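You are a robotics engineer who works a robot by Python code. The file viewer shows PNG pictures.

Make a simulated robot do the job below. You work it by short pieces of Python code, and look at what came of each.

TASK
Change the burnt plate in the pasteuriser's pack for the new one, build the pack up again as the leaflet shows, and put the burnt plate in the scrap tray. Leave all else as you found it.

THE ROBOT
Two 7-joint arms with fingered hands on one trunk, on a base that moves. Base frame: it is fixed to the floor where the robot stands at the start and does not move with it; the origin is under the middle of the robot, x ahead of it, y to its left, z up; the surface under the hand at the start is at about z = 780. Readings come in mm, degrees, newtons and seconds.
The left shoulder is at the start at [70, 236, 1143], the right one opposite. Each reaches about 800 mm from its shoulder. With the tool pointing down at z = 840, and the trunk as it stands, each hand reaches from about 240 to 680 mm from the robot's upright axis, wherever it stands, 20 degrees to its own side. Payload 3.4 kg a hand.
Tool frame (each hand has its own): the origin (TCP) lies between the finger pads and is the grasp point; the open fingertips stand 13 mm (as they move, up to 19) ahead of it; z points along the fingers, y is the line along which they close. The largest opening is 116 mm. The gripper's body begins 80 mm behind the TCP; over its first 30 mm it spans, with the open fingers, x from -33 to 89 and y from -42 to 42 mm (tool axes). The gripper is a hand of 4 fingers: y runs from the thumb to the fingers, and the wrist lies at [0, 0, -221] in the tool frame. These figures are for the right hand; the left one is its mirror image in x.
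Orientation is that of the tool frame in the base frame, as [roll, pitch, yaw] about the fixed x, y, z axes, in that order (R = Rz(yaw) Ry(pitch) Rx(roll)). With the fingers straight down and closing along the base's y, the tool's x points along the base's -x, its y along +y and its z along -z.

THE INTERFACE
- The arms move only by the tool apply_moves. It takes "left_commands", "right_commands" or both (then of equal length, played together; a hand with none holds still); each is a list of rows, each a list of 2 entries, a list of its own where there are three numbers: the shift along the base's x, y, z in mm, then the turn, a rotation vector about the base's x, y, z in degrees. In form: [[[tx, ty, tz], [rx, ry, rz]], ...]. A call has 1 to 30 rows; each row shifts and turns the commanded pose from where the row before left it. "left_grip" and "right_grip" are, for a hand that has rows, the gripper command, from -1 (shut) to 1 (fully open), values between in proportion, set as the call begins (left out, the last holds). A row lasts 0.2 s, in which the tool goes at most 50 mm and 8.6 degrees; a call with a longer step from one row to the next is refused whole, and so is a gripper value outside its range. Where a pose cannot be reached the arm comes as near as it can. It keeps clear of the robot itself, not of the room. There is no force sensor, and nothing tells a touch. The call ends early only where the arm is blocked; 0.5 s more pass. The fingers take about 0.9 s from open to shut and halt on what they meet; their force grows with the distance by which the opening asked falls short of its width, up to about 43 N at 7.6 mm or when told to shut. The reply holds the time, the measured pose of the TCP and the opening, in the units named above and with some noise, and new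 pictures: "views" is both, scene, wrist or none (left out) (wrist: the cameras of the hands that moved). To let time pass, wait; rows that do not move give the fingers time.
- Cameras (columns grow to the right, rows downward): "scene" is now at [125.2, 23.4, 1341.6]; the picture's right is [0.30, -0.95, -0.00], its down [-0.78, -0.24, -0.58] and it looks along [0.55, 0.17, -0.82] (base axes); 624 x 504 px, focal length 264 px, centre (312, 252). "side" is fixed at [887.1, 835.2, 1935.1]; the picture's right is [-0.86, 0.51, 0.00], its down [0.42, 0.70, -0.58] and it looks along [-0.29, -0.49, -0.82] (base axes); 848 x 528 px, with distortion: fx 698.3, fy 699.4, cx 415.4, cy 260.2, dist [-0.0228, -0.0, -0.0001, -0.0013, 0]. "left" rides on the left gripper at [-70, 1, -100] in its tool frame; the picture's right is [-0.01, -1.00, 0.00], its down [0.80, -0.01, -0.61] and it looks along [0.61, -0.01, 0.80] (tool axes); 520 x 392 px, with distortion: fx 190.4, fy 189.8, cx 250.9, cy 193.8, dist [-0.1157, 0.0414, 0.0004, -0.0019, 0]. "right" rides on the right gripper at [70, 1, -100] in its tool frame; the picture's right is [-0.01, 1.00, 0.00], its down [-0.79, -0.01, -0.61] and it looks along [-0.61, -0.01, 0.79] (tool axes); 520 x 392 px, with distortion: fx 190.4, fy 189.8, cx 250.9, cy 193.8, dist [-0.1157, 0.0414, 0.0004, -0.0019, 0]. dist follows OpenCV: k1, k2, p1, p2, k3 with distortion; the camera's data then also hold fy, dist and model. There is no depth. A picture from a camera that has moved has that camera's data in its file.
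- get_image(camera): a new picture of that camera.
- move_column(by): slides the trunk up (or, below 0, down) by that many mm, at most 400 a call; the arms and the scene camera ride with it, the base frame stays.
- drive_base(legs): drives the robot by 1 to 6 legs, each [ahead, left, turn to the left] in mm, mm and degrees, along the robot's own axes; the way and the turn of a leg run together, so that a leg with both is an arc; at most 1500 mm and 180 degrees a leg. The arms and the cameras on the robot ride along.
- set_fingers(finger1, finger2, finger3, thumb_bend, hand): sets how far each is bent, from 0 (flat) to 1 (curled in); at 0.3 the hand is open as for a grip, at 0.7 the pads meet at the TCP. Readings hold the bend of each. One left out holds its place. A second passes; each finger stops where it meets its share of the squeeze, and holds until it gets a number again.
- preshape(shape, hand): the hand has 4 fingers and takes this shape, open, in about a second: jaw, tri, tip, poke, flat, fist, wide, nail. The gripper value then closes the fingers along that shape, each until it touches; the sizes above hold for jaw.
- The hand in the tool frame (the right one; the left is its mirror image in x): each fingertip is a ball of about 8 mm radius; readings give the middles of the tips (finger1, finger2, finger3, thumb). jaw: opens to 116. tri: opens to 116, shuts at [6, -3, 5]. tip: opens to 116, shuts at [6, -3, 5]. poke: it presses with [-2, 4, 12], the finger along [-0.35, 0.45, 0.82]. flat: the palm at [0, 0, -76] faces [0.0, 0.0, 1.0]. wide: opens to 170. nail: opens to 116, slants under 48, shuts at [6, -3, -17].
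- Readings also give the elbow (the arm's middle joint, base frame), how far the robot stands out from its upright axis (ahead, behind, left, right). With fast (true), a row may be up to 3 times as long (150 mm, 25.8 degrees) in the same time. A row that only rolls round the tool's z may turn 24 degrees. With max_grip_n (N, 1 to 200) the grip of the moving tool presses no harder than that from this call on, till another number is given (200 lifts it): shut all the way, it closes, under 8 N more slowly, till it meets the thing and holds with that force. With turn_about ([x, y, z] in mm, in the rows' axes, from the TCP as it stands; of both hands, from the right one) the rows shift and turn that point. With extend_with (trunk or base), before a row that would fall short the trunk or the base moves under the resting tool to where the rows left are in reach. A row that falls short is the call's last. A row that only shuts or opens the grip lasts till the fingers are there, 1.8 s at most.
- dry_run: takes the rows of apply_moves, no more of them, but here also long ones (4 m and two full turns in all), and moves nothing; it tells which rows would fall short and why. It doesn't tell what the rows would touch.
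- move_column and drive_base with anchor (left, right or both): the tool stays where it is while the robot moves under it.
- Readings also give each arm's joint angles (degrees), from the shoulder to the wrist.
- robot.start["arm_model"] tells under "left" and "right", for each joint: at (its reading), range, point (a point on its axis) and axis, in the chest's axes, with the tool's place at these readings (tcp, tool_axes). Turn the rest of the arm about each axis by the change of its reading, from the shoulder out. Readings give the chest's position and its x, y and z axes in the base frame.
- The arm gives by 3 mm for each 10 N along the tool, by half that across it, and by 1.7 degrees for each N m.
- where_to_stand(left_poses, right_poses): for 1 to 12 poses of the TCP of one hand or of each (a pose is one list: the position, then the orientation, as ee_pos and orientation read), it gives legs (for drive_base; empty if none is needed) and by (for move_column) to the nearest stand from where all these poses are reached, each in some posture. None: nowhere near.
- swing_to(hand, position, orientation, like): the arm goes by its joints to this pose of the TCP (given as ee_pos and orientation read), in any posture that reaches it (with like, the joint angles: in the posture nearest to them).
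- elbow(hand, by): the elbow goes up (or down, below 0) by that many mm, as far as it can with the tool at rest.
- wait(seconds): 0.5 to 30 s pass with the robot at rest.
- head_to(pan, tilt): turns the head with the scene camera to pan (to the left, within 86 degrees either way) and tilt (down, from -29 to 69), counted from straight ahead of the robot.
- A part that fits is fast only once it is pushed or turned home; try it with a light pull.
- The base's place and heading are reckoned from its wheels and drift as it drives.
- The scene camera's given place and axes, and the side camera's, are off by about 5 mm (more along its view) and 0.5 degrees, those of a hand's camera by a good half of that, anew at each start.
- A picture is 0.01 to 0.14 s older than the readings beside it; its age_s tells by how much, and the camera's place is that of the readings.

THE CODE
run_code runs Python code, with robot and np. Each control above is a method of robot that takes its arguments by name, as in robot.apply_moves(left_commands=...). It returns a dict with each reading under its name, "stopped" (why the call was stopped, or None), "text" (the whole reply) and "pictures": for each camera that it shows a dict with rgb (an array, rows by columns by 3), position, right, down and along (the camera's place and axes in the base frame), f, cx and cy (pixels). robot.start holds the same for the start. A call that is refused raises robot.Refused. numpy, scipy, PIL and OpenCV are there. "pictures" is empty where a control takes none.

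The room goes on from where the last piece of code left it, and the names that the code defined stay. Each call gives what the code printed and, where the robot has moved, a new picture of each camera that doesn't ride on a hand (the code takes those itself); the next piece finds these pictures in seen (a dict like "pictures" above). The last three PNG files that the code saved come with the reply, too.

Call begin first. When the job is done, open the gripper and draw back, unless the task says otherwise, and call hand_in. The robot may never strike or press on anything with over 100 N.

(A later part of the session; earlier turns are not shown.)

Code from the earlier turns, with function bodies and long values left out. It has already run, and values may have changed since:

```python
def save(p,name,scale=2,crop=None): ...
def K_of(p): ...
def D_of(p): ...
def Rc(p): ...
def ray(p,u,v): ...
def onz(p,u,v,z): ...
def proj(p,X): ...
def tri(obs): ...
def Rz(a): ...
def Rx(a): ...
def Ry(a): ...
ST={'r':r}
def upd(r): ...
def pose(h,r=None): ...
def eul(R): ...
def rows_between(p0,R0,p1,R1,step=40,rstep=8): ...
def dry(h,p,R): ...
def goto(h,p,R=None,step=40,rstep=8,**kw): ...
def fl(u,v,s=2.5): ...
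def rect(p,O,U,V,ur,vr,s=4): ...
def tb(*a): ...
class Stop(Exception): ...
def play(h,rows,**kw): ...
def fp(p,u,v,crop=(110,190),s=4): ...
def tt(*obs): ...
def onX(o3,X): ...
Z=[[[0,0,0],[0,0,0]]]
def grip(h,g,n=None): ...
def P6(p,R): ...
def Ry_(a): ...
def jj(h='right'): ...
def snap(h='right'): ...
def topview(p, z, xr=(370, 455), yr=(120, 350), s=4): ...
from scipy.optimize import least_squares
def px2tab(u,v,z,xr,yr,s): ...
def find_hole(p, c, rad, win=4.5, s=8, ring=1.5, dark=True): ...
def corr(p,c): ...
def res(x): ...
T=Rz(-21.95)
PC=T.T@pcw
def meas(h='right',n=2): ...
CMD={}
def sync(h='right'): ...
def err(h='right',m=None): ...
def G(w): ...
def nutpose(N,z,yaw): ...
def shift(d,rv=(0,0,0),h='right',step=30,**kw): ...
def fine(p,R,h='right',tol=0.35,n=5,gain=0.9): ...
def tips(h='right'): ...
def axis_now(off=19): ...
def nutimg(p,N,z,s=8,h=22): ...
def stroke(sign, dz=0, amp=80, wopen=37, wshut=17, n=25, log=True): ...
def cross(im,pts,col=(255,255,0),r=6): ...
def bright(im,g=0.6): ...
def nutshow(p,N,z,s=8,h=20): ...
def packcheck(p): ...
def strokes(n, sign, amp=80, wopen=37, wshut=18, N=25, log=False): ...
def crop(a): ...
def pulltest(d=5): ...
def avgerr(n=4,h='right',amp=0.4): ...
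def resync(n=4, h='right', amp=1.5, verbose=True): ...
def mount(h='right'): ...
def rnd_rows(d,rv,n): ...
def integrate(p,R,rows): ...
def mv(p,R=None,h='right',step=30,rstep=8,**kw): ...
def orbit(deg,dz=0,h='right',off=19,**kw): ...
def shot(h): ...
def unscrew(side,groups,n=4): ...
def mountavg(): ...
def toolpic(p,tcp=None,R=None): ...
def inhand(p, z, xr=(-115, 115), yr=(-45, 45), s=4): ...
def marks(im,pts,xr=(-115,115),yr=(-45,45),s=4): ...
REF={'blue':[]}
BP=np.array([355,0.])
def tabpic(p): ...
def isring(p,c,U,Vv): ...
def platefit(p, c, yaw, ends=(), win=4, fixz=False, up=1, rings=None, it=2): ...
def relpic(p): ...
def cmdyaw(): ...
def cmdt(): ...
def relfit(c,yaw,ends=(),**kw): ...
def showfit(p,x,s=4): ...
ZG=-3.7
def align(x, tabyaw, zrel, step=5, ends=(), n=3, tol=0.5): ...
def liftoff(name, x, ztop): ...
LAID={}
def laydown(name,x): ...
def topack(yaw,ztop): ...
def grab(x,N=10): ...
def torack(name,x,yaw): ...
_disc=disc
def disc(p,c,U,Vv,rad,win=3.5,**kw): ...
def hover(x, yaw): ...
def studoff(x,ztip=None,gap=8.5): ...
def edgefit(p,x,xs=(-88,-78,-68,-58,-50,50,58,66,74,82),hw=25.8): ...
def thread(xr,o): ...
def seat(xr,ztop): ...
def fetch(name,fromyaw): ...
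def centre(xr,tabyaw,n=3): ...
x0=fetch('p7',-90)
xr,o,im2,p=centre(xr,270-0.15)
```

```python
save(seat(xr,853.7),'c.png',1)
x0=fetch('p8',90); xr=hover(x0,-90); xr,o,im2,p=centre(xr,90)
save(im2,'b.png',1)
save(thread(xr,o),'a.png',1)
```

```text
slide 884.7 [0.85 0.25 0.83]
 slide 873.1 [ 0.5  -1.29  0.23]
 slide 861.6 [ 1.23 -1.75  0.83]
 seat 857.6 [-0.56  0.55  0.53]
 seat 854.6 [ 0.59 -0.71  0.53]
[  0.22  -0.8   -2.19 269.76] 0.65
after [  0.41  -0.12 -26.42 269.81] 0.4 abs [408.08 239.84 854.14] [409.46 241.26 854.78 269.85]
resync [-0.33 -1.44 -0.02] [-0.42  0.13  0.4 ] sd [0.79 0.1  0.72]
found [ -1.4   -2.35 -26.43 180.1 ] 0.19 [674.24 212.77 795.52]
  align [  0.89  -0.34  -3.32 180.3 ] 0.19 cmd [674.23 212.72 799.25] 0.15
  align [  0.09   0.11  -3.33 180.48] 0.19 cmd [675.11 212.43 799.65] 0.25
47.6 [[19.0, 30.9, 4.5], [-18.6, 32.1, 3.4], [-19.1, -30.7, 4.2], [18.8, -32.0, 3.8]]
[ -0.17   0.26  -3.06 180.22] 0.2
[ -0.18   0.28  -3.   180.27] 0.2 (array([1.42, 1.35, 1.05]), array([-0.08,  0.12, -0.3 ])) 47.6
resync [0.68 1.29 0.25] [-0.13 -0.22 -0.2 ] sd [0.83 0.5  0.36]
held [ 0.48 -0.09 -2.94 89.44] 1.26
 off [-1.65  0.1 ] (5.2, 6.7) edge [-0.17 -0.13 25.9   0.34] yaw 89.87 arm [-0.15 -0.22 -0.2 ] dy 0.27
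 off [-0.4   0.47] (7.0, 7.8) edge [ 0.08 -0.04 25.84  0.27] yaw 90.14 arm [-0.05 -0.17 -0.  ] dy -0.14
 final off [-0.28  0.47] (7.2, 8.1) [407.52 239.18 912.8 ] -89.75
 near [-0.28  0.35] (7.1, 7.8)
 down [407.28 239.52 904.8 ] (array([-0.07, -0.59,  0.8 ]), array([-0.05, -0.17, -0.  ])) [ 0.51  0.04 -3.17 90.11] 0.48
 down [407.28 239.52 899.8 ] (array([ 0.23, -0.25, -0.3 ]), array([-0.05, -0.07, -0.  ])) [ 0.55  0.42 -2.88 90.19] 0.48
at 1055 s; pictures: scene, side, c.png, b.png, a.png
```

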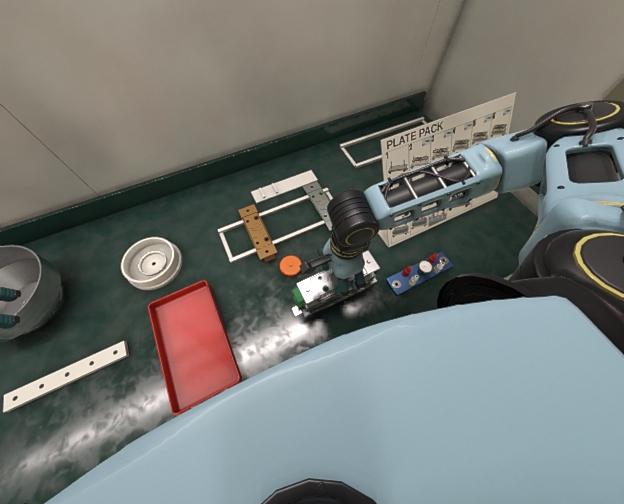

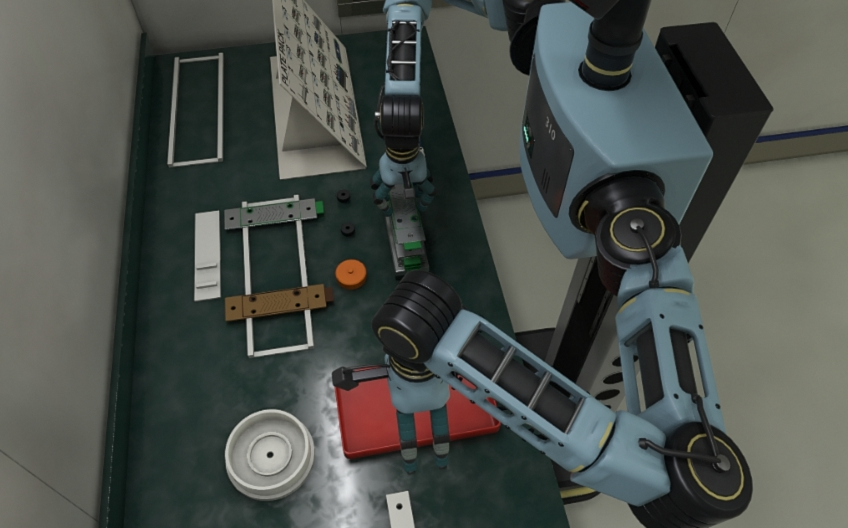

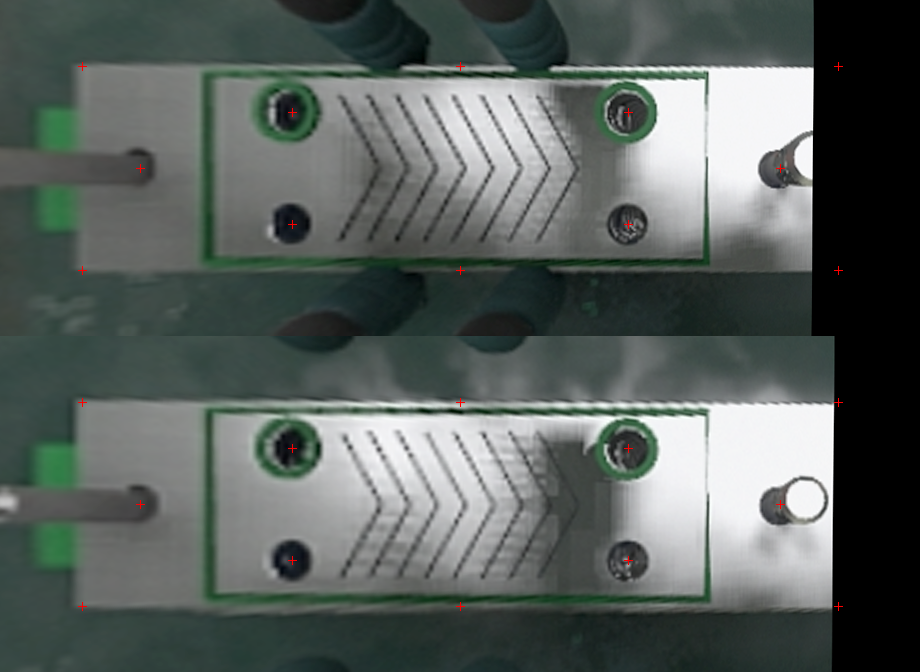

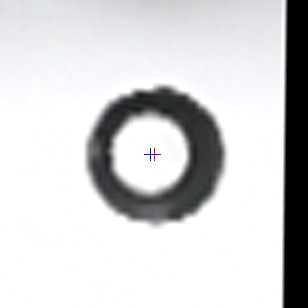

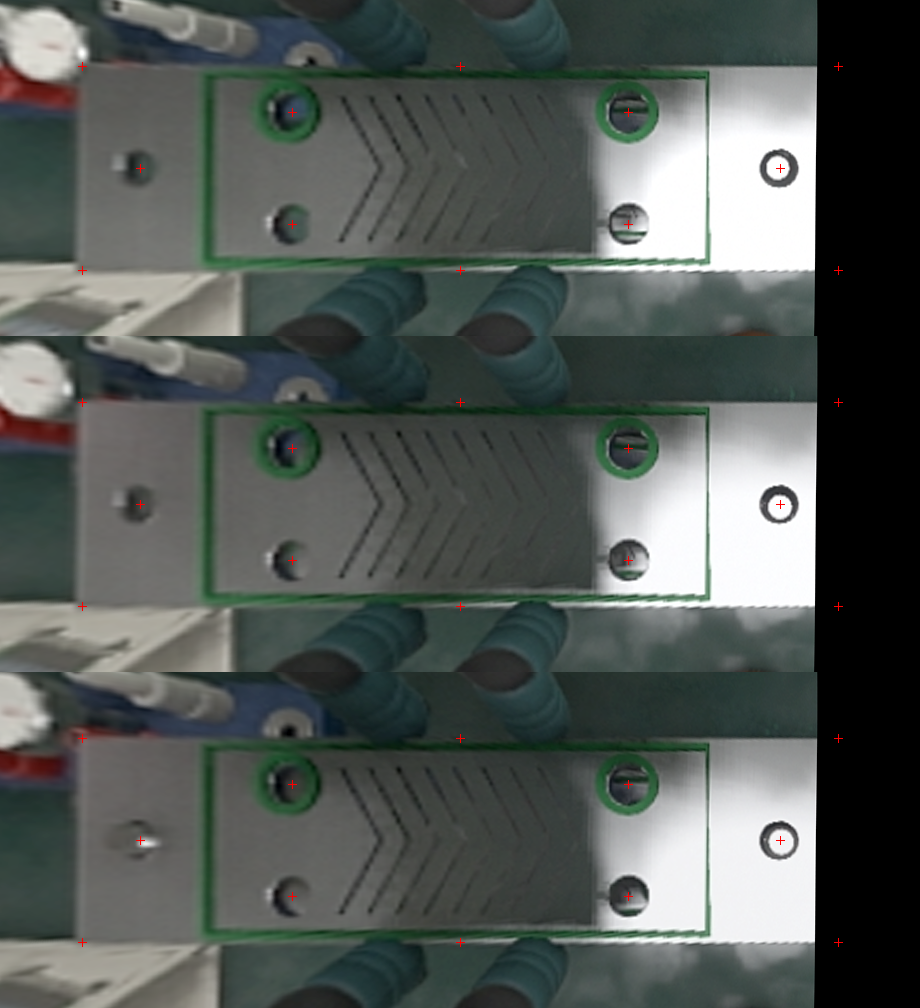

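```python
save(seat(xr,858.6),'c.png',1)
x0=fetch('p9',-90); xr=hover(x0,90); xr,o,im2,p=centre(xr,270-0.2)
save(im2,'b.png',1)
save(thread(xr,o),'a.png',1)
```

```text
slide 884.8 [ 0.71 -0.92  1.2 ]
 slide 875.7 [-0.7   0.45  0.3 ]
 slide 866.6 [ 0.67 -0.29 -0.  ]
 seat 862.6 [ 0.72  1.46 -0.4 ]
 seat 859.6 [-0.85  0.29  1.6 ]
[ 0.8   0.34 -2.78 90.09] 0.94
after [  1.16  -0.01 -27.32  90.11] 0.18 abs [408.43 239.51 858.28] [407.82 239.52 859.39  90.07]
resync [ 0.67 -0.29 -0.75] [0.08 0.19 0.2 ] sd [0.8  1.26 0.42]
found [ -0.51  -1.05 -26.9  179.9 ] 0.06 [676.84 139.53 795.05]
  align [ -0.34   1.66  -2.84 179.54] 0.31 cmd [676.82 139.5  798.75] -0.15
  align [ -0.24  -0.28  -3.46 179.71] 0.19 cmd [676.46 141.19 799.65] -0.45
47.4 [[19.1, 31.5, 5.5], [-19.3, 32.7, 4.2], [-18.2, -31.1, 3.8], [18.5, -32.0, 4.0]]
[ -0.11   0.57  -3.36 179.14] 0.21
[  0.03   0.58  -3.73 179.18] 0.22 (array([-0.44, -1.04, -0.75]), array([-0.12,  0.1 ,  0.  ])) 47.4
resync [-1.31  0.49  0.28] [ 0.1  -0.06 -0.3 ] sd [0.84 0.85 0.51]
held [ -0.54  -0.35  -3.21 269.25] 0.41
 off [-2.22  0.15] (5.1, 5.0) edge [ 0.04 -0.12 25.85  0.15] yaw 269.88 arm [0.13 0.03 0.3 ] dy -0.29
 off [-0.47  0.15] (5.9, 7.9) edge [ 0.    0.01 25.85  0.15] yaw 269.58 arm [0.13 0.08 0.1 ] dy 0.15
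 final off [-0.47  0.15] (5.8, 7.9) [407.95 239.4  913.53] 90.05
 near [0.03 0.52] (5.9, 7.7)
 down [407.6  239.47 905.53] (array([ 0.83, -0.37,  0.77]), array([0.13, 0.08, 0.1 ])) [ -0.42  -0.24  -3.35 269.73] 0.54
 down [407.6  239.47 900.53] (array([0.55, 1.14, 0.17]), array([0.13, 0.18, 0.1 ])) [ -0.4   -0.14  -3.49 269.69] 0.37
at 1097 s; pictures: scene, side, c.png, b.png, a.png
```

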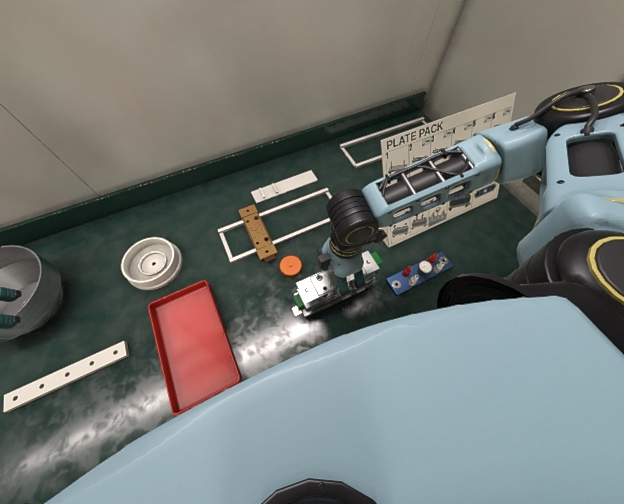

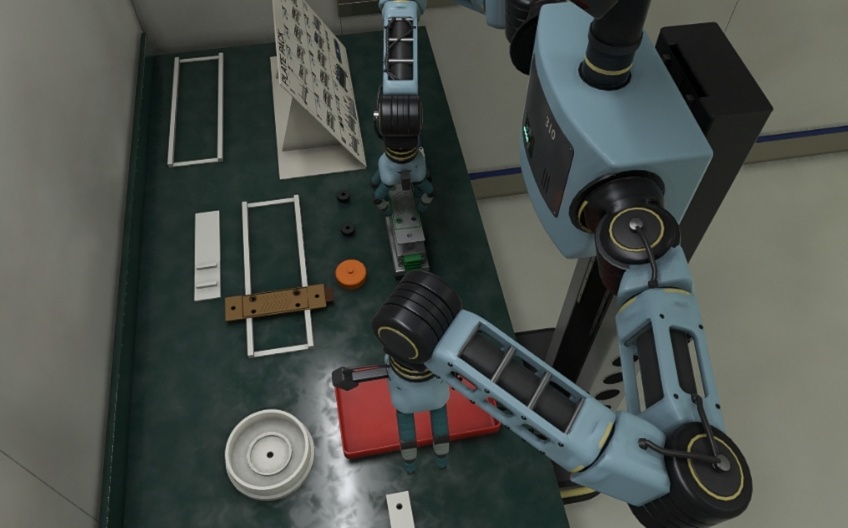

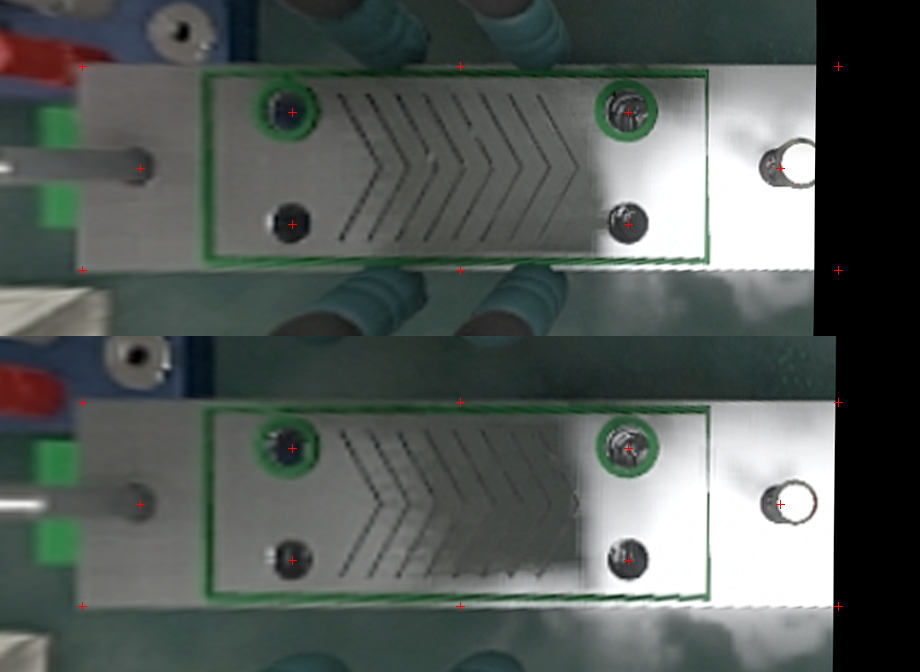

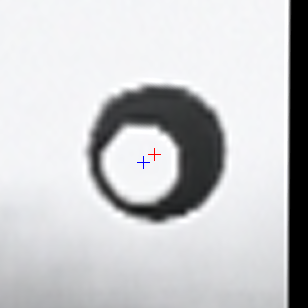

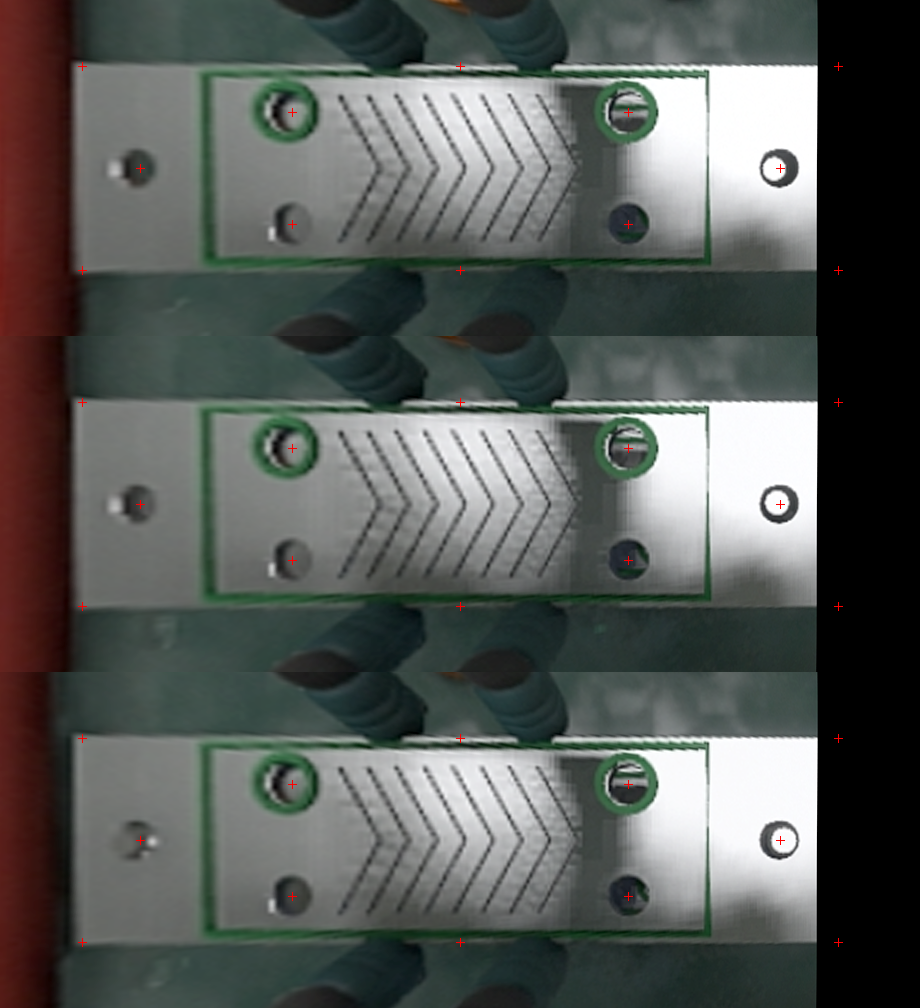

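```python
save(seat(xr,863.5),'c.png',1)
shift([0,0,950-cmdt()[2]],step=20); mv(tb(440,200,950),Ry_(0))
r=upd(robot.move_column(by=60,anchor='right')); print(r['stopped'],r['chest position']); resync()
mv(tb(380,100,950),Ry_(-90),right_grip=G(66)); mv(tb(BP[0],BP[1]-130,870),step=20); upd(robot.wait(seconds=0.5)); B1=shot('right'); print(T.T@ST['r']['right_elbow'])
mv(tb(BP[0],BP[1],870),step=20); resync(); mv(tb(BP[0],BP[1],850),step=10); B2=shot('right')
save(np.vstack([bright(topview(b,794,(320,390),(-110,110),4.5),0.8) for b in (B1,B2)]),'a.png',1)
```

```text
slide 885.5 [-1.16  0.56  0.37]
 slide 878.8 [1.24 0.23 1.27]
 slide 872.2 [-0.04 -0.07 -0.13]
 seat 868.2 [ 0.25 -0.27  1.07]
 seat 865.2 [ 0.38 -0.33  2.17]
[ -0.19   0.11  -3.58 269.83] 0.33
after [ -0.08   0.55 -27.28 270.07] 0.69 abs [407.52 240.02 863.95] [409.98 239.76 863.71 270.16]
None [262.1, 350.2, 1318.9]
resync [ 0.37 -0.82 -0.56] [-0.02  0.27  0.2 ] sd [0.94 0.76 0.65]
[ 152.08  -84.15 1316.6 ]
resync [ 0.96  0.44 -0.47] [-0.2   0.16 -0.  ] sd [0.32 1.03 0.78]
at 1126 s; pictures: scene, side, c.png, a.png
```

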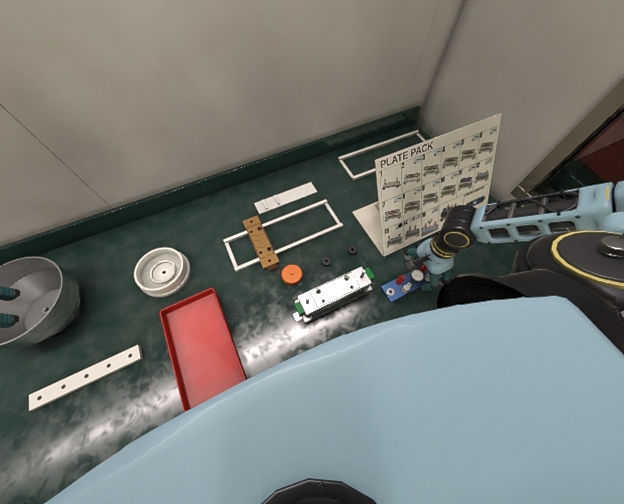

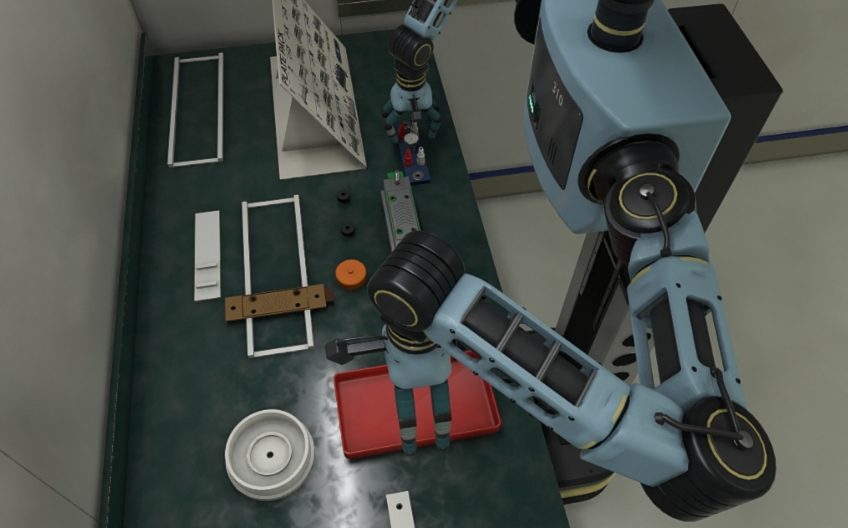

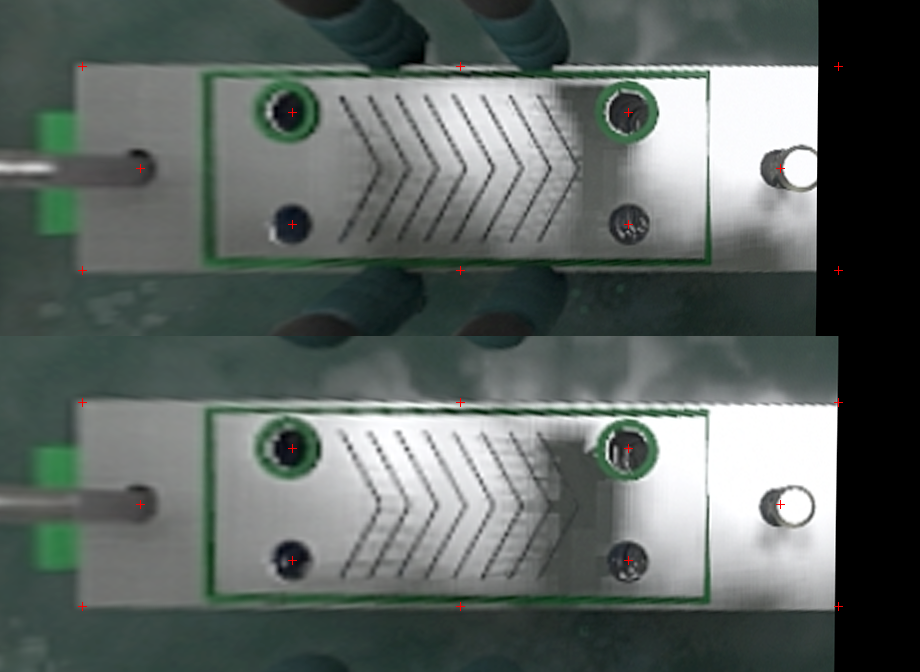

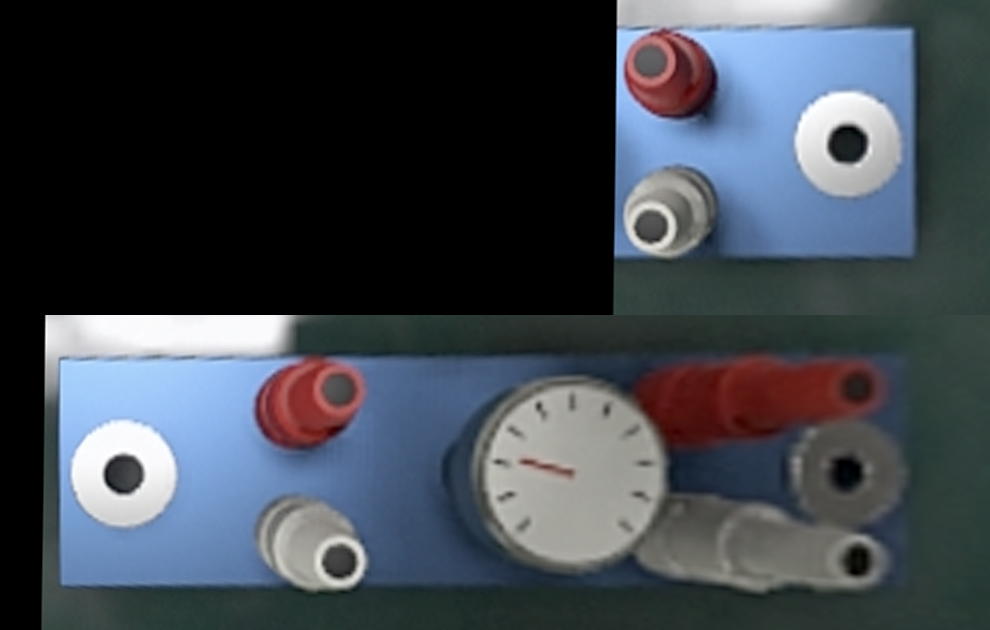

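```python
def bluefit(p,c,yaw,far=True,fixz=False):
    q=relpic(p); x=np.r_[c,yaw].astype(float)
    F=[((80,0,1.5),4.5),((42,14,43),2.9),((42,-14,43),2.9)]+([((-80,0,1.5),4.0),((-42,14,43),2.9),((-42,-14,43),2.9)] if far else [((-80,0,1.5),4.0)])
    Q=np.array([f[0] for f in F],float)
    for k in range(2):
        R=Rz(x[3]); uv=np.array([proj(q,_disc(q,x[:3]+R@P,R[:,0],R[:,1],f[1],4 if k==0 else 2,ring=1.0,ch=0)[0])[0] for P,f in zip(Q,F)]); z0=x[2]
        so=least_squares(lambda y: np.r_[(proj(q,y[:3]+Q@Rz(y[3]).T)-uv).ravel(),(y[2]-z0)*(30 if fixz else 0.01)],x,loss='soft_l1',f_scale=0.4); x=so.x
    return x,np.abs(so.fun[:-1]).max().round(2)
mv(tb(BP[0],BP[1]+2,820),step=8); p=shot('right'); x,e=bluefit(p,[0,0,-27],90); print(x,e,x[:3]+cmdt())
im0=showfit(p,x)
shift(T@np.r_[x[:2],0],[0,0,x[3]-90-(cmdyaw()+90)]); shift([0,0,794.5-cmdt()[2]],step=4)
p=shot('right'); x,e=bluefit(p,[0,0,-1.5],90,far=False); print(x,e,x[:3]+cmdt(),err())
save(np.vstack([im0,showfit(p,x)]),'a.png',1)
```

```text
[  1.28  -0.94 -28.62  90.22] 0.64 [356.29   1.12 791.38]
[-0.45  0.5  -2.69 90.27] 1.15 [355.8    1.64 791.81] (array([-1. ,  1. ,  0.4]), array([-0. ,  0. , -0.2]))
at 1130 s; pictures: scene, side, a.png
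```

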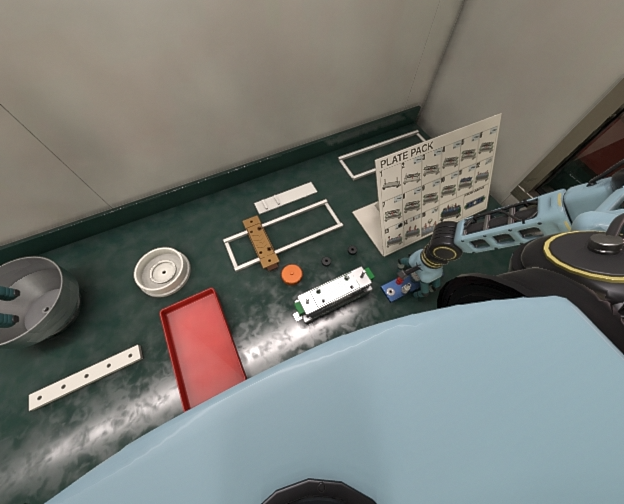

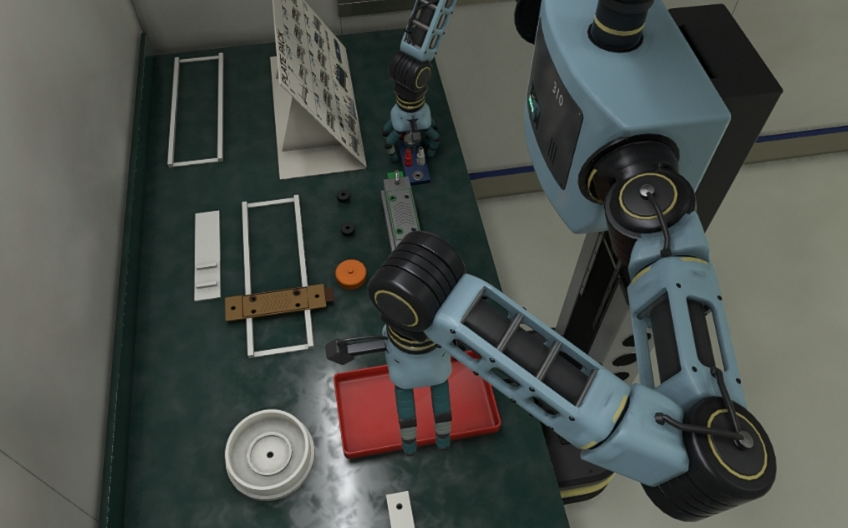

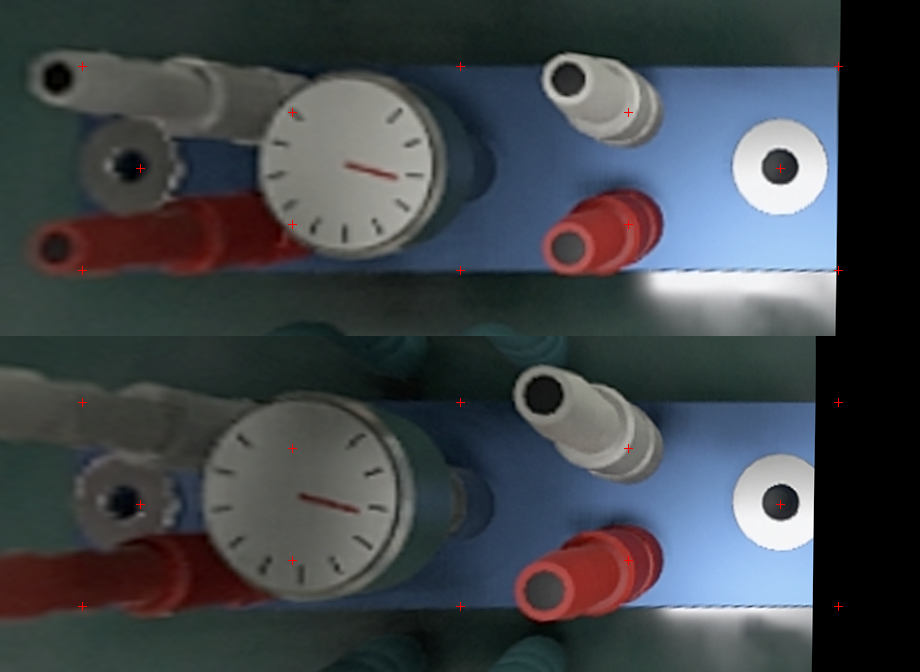

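```python
sv=CMD['right']
for c_,p_ in REF['blue']:
    CMD['right']=c_; print('ref',bluefit(p_,[0,0.5,-1],90,far=False),round(cmdyaw(),2),cmdt())
CMD['right']=sv
shift([0,0,-1]); r=grip('right',-1,35); r=play('right',Z*3); print(r['right_grip_width'],r['right_fingertips'])
shift([0,0,10],step=2); p=shot('right'); xb,e=bluefit(p,[0,0.5,-1.5],90,far=False); print(xb,e)
im0=showfit(p,xb)
mv(tb(BP[0],BP[1],940),step=14); mv(tb(408,239.3,940),Ry_(-90),step=14); resync(6)
p=shot('right'); xb,e=bluefit(p,xb[:3],90,far=False); print(xb,e,cmdyaw())
save(np.vstack([im0,showfit(p,xb)]),'a.png',1)
```

```text
ref (array([ 1.83,  1.01, -0.78, 90.36]), np.float64(1.9)) -89.95 [407.78 238.71 897.82]
ref (array([ 1.67,  0.95, -1.15, 90.26]), np.float64(1.79)) -89.95 [407.78 238.71 907.82]
ref (array([ 1.78,  0.97, -0.73, 89.98]), np.float64(2.51)) -89.95 [407.78 238.71 917.82]
ref (array([ 1.79,  0.97, -0.72, 89.99]), np.float64(2.49)) -89.95 [407.78 238.71 925.82]
46.6 [[18.5, 29.4, 3.4], [-18.8, 30.5, 5.1], [-18.7, -30.3, 4.2], [19.1, -30.2, 3.7]]
[ 0.83  0.14 -1.66 90.18] 1.93
resync [-0.61 -0.86  0.55] [-0.2  -0.26  0.  ] sd [0.69 0.61 0.77]
[ 0.4   0.27 -1.74 89.75] 1.59 -89.95000000000003
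at 1145 s; pictures: scene, side, a.png
```

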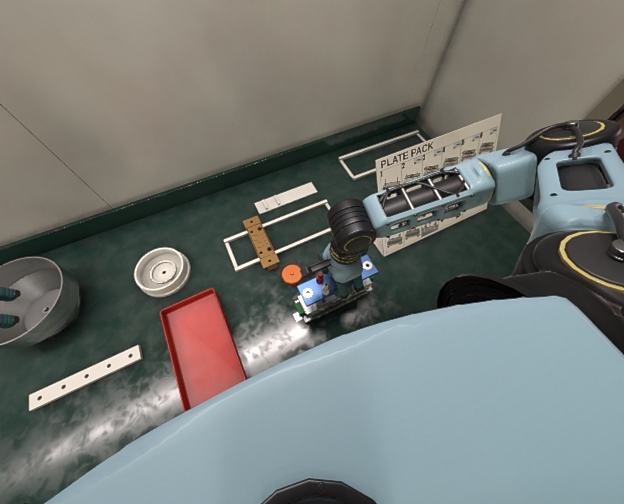

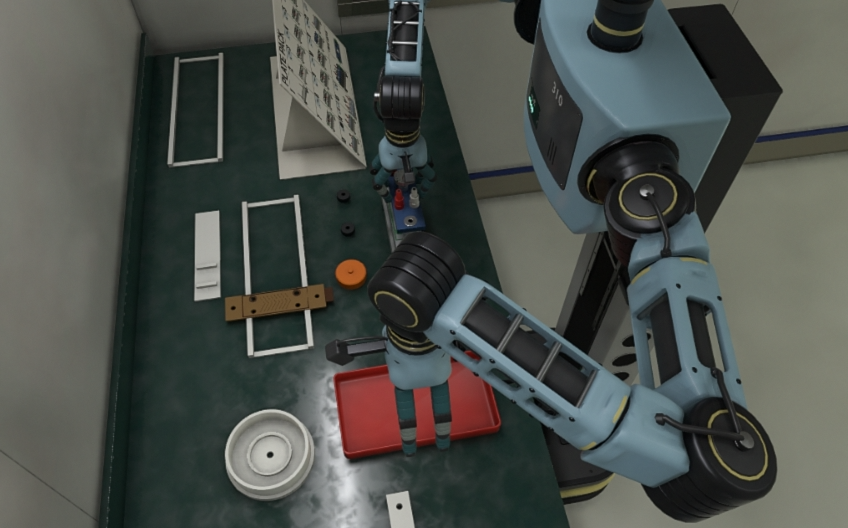

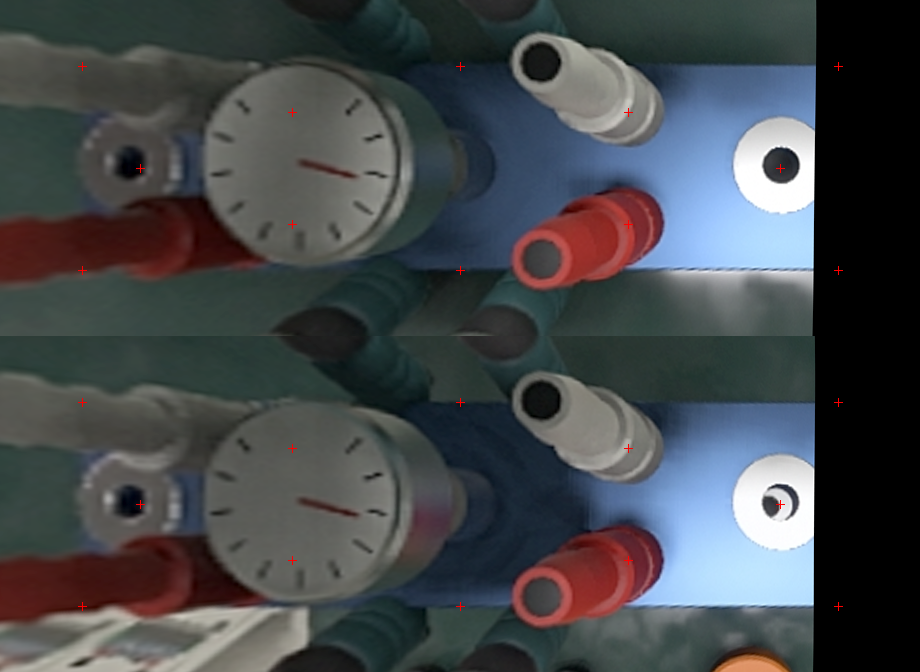

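```python
def holes(p,x):
    q=relpic(p); R=Rz(x[3])
    a=_disc(q,x[:3]+R@[80,0,1.5],R[:,0],R[:,1],4.5,2.5,ring=1.2,ch=0)[0]
    b=_disc(q,x[:3]+R@[-80,0,1.5],R[:,0],R[:,1],11.8,3.5,ring=1.5,ch=0,dark=False)[0]
    b2=_disc(q,x[:3]+R@[-80,0,1.5],R[:,0],R[:,1],4.0,3.5,ring=1.5,ch=0)[0]
    a2=_disc(q,x[:3]+R@[80,0,1.5],R[:,0],R[:,1],11.8,2.5,ring=1.5,ch=0,dark=False)[0]
    return a,a2,b2,np.degrees(np.arctan2(*(a-b2)[1::-1])),np.degrees(np.arctan2(*(a2-b2)[1::-1]))
for c_,p_ in REF['blue']:
    sv=CMD['right']; CMD['right']=c_; print('ref',holes(p_,np.array([1.0,1,-0.8,90]))); CMD['right']=sv
print(holes(p,xb))
mv(tb(408.0-0.2,239.3-0.2,918.5),Ry_(-89.8),step=4)
def blueoff(xb,gap):
    p=shot('right'); q=relpic(p); R=Rz(xb[3]); hole=holes(p,xb)[0]
    tip,m2=_disc(q,hole-[0,0,gap],R[:,0],R[:,1],3.0,2.5,ring=0.9,dark=False,ch=0)
    s=14; im=rect(q,hole,R[:,0],R[:,1],(-11,11),(-11,11),s)
    def at(X): return R.T@(q['position']+(X-q['position'])*(hole[2]-q['position'][2])/(X[2]-q['position'][2])-hole)
    tp=at(tip); w=at(hole-[0,0,gap])
    im=cross(im,[((11+w[0])*s,(11-w[1])*s)],(255,0,0)); im=cross(im,[((11+tp[0])*s,(11-tp[1])*s)],(0,0,255))
    return (tip-hole)[:2],round(m2,1),im,p
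o,m,im,p=blueoff(xb,17); print(o,m,holes(p,xb),err())
save(im,'b.png',2); save(showfit(p,xb),'a.png',1)
```

```text
ref (array([ 0.55, 80.92,  0.7 ]), array([ 0.7 , 80.83,  0.7 ]), array([  1.12, -81.88,   0.7 ]), np.float64(90.20236447314964), np.float64(90.14966595518237))
ref (array([ 0.68, 80.8 ,  0.7 ]), array([ 0.7 , 80.83,  0.7 ]), array([  0.62, -81.75,   0.7 ]), np.float64(89.98237595272037), np.float64(89.97356799533361))
ref (array([ 0.8 , 80.92,  0.7 ]), array([ 0.95, 80.83,  0.7 ]), array([  0.5 , -81.62,   0.7 ]), np.float64(89.8942558330486), np.float64(89.84128633528152))
ref (array([ 0.8 , 80.92,  0.7 ]), array([ 0.95, 80.83,  0.7 ]), array([  0.5, -81.5,   0.7]), np.float64(89.89417445400709), np.float64(89.84116411685254))
(array([ 0.17, 80.2 , -0.24]), array([ 0.2 , 80.1 , -0.24]), array([ -0.57, -80.22,  -0.24]), np.float64(89.73421773836604), np.float64(89.72527228371591))
[-0.78 -1.15] 3.8 (array([-0.08, 80.2 , -0.24]), array([-0.05, 80.1 , -0.24]), array([ -0.32, -79.98,  -0.24]), np.float64(89.91304313218934), np.float64(89.9041954852717)) (array([ 1.45,  1.3 , -1.15]), array([-0.1,  0.2, -0.2]))
at 1146 s; pictures: scene, side, b.png, a.png
```

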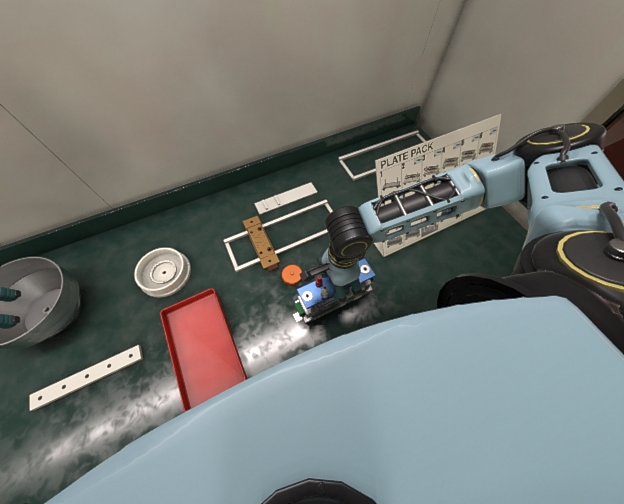

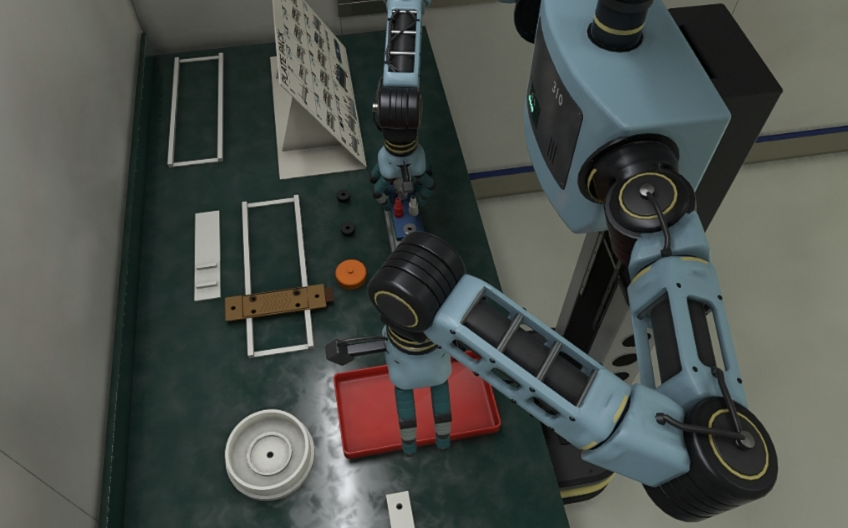

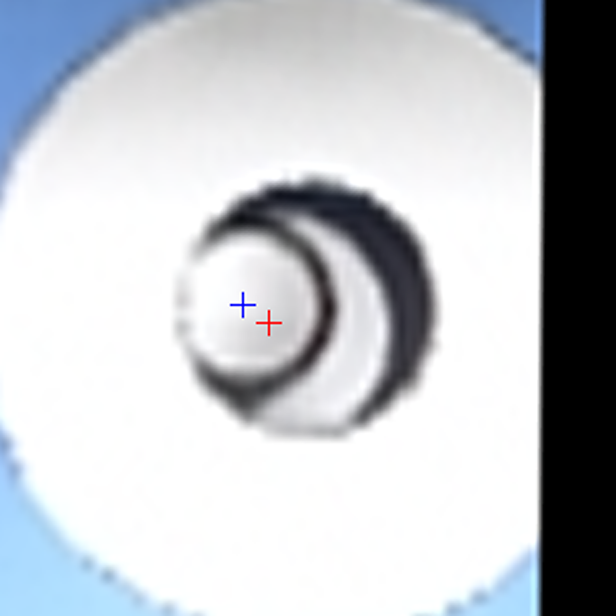

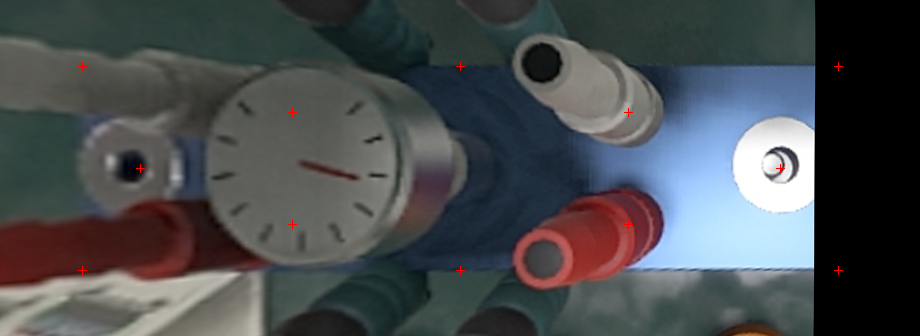

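```python
shift(T@np.r_[o*0.8,0],[0,0,0.2]); xb[3]+=0.35
ims=[]
for k in range(3):
    o,m,im,p=blueoff(xb,17); print(o,m,holes(p,xb)[3:],err())
    if np.linalg.norm(o)<0.7: break
    shift(T@np.r_[o*0.7,0])
ims=[showfit(p,xb)]
for dz in (-6,-5,-6):
    shift([0,0,dz],step=1); e=err(); p=shot('right'); print(cmdt(),e,bluefit(p,xb[:3],xb[3],far=False)); ims.append(showfit(p,xb))
    if e[0][2]>3: print('RESISTANCE'); break
save(np.vstack([i[40:-40] for i in ims]),'a.png',1)
```

```text
[-1.53  1.35] 2.8 (np.float64(90.17372850943582), np.float64(90.16481108604442)) (array([ 0.02,  1.37, -0.85]), array([-0. ,  0.2, -0.4]))
[-1.53  1.35] 2.9 (np.float64(90.21842076910262), np.float64(90.16481108604442)) (array([-0.14,  0.45, -0.05]), array([-0. ,  0.2, -0.4]))
[-1.28  2.35] 3.0 (np.float64(90.17361667363124), np.float64(90.11998576246343)) (array([ 1.4 ,  0.63, -0.55]), array([-0. ,  0.2, -0.4]))
[404.17 241.84 912.45] (array([-0.68,  1.52,  2.05]), array([-0.1,  0.1, -0.4])) (array([ 0.39,  0.41, -2.04, 90.11]), np.float64(1.69))
[404.17 241.84 907.45] (array([0.39, 0.99, 6.65]), array([-0. ,  0.1, -0.2])) (array([ 0.08,  0.36, -1.5 , 90.14]), np.float64(1.05))
RESISTANCE
at 1151 s; pictures: scene, side, a.png
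```

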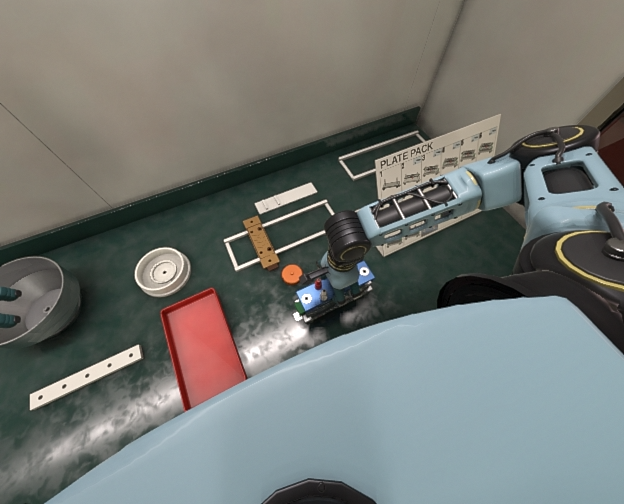

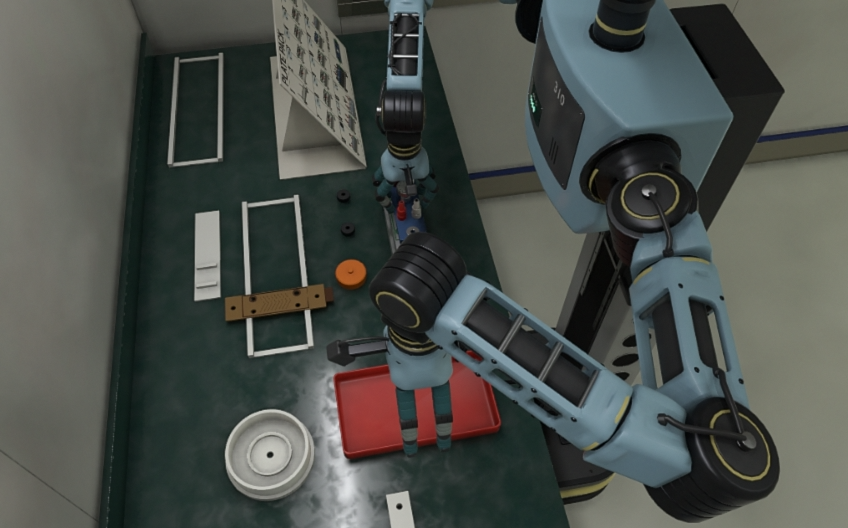

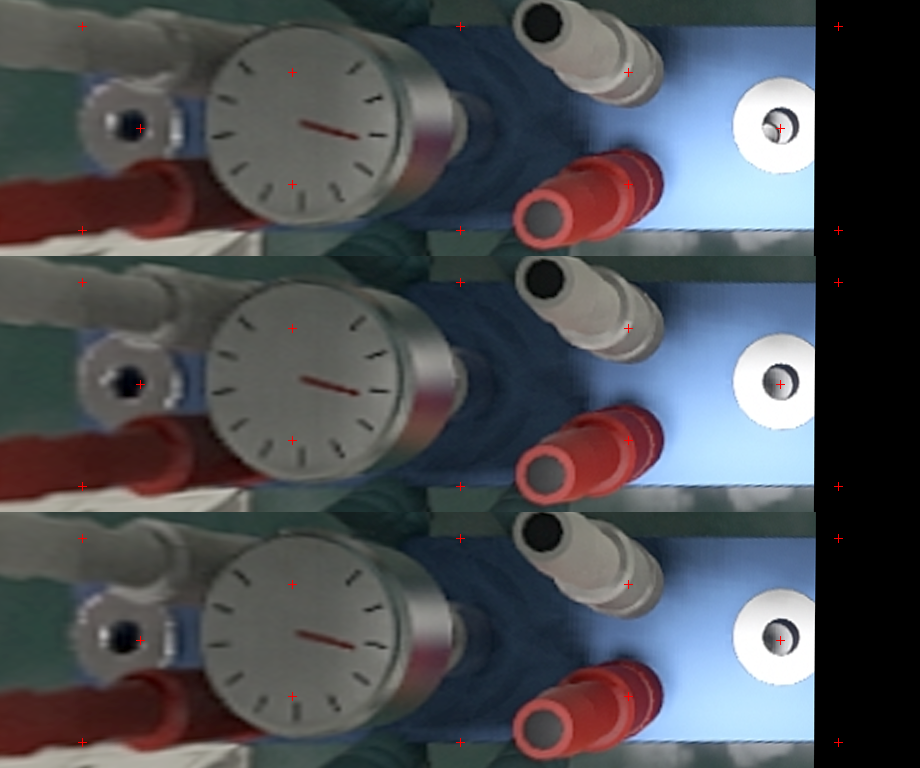

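```python
shift([0,0,14],step=2); mv(tb(407.4,238.6,918.5),step=2)
o,m,im,p=blueoff(xb,17); print(o,m,holes(p,xb),err(),bluefit(p,xb[:3],xb[3],far=False))
save(im,'b.png',2); save(showfit(p,xb),'a.png',1)
```

```text
[-1.53  1.35] 2.9 (array([-0.69, 80.32, -0.24]), array([-0.54, 80.22, -0.24]), array([ -0.33, -79.98,  -0.24]), np.float64(90.12888236622474), np.float64(90.07525137005543)) (array([-0.28,  1.58,  0.25]), array([-0.01,  0.3 , -0.3 ])) (array([ 0.16,  0.31, -1.85, 90.17]), np.float64(1.42))
at 1154 s; pictures: scene, side, b.png, a.png
```

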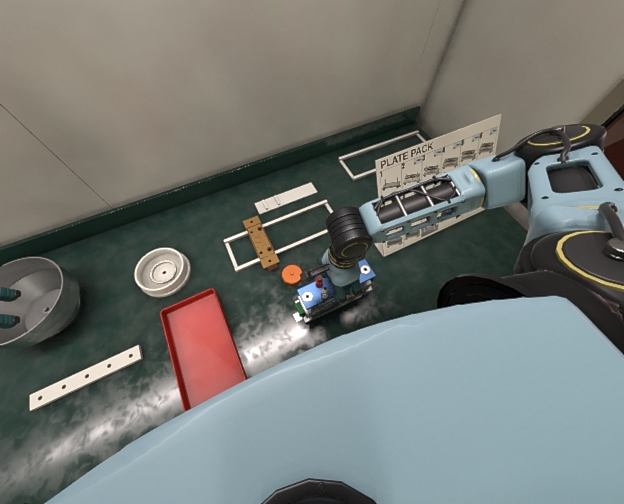

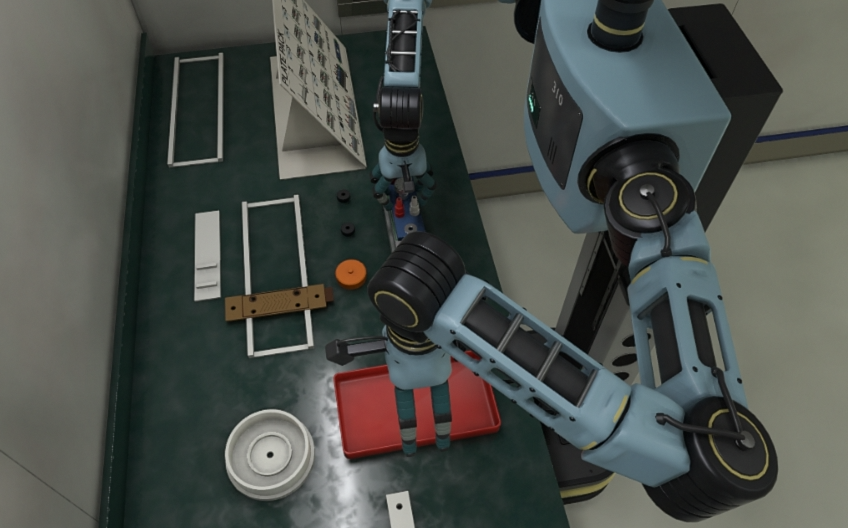

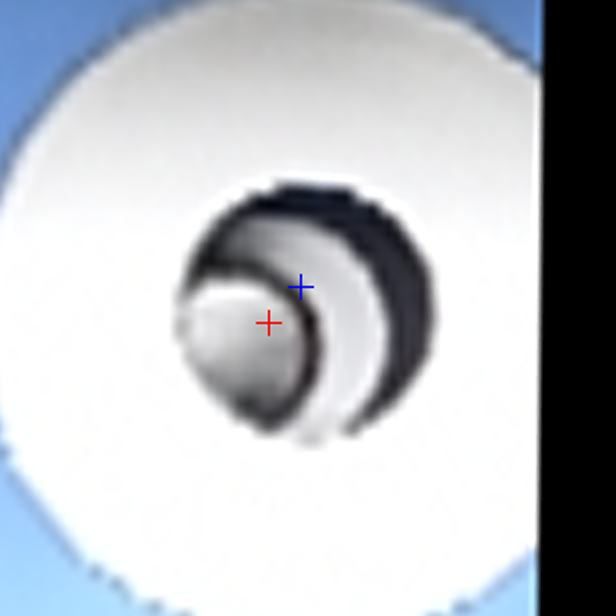

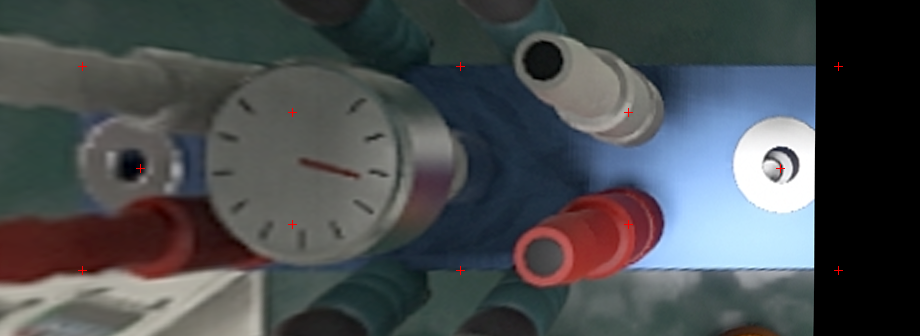

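```python
shift(T@np.array([1.0,-1.6,-2]),step=1.5)
o,m,im,p=blueoff(xb,15); print(o,m,holes(p,xb)[3:],err(),cmdt())
save(im,'b.png',2)
```

```text
[-0.53  0.72] 5.9 (np.float64(90.17367254786139), np.float64(90.11997177642064)) (array([ 1.62,  0.08, -0.35]), array([-0.01,  0.3 , -0.3 ])) [408.39 236.97 916.55]
at 1155 s; pictures: scene, side, b.png
```

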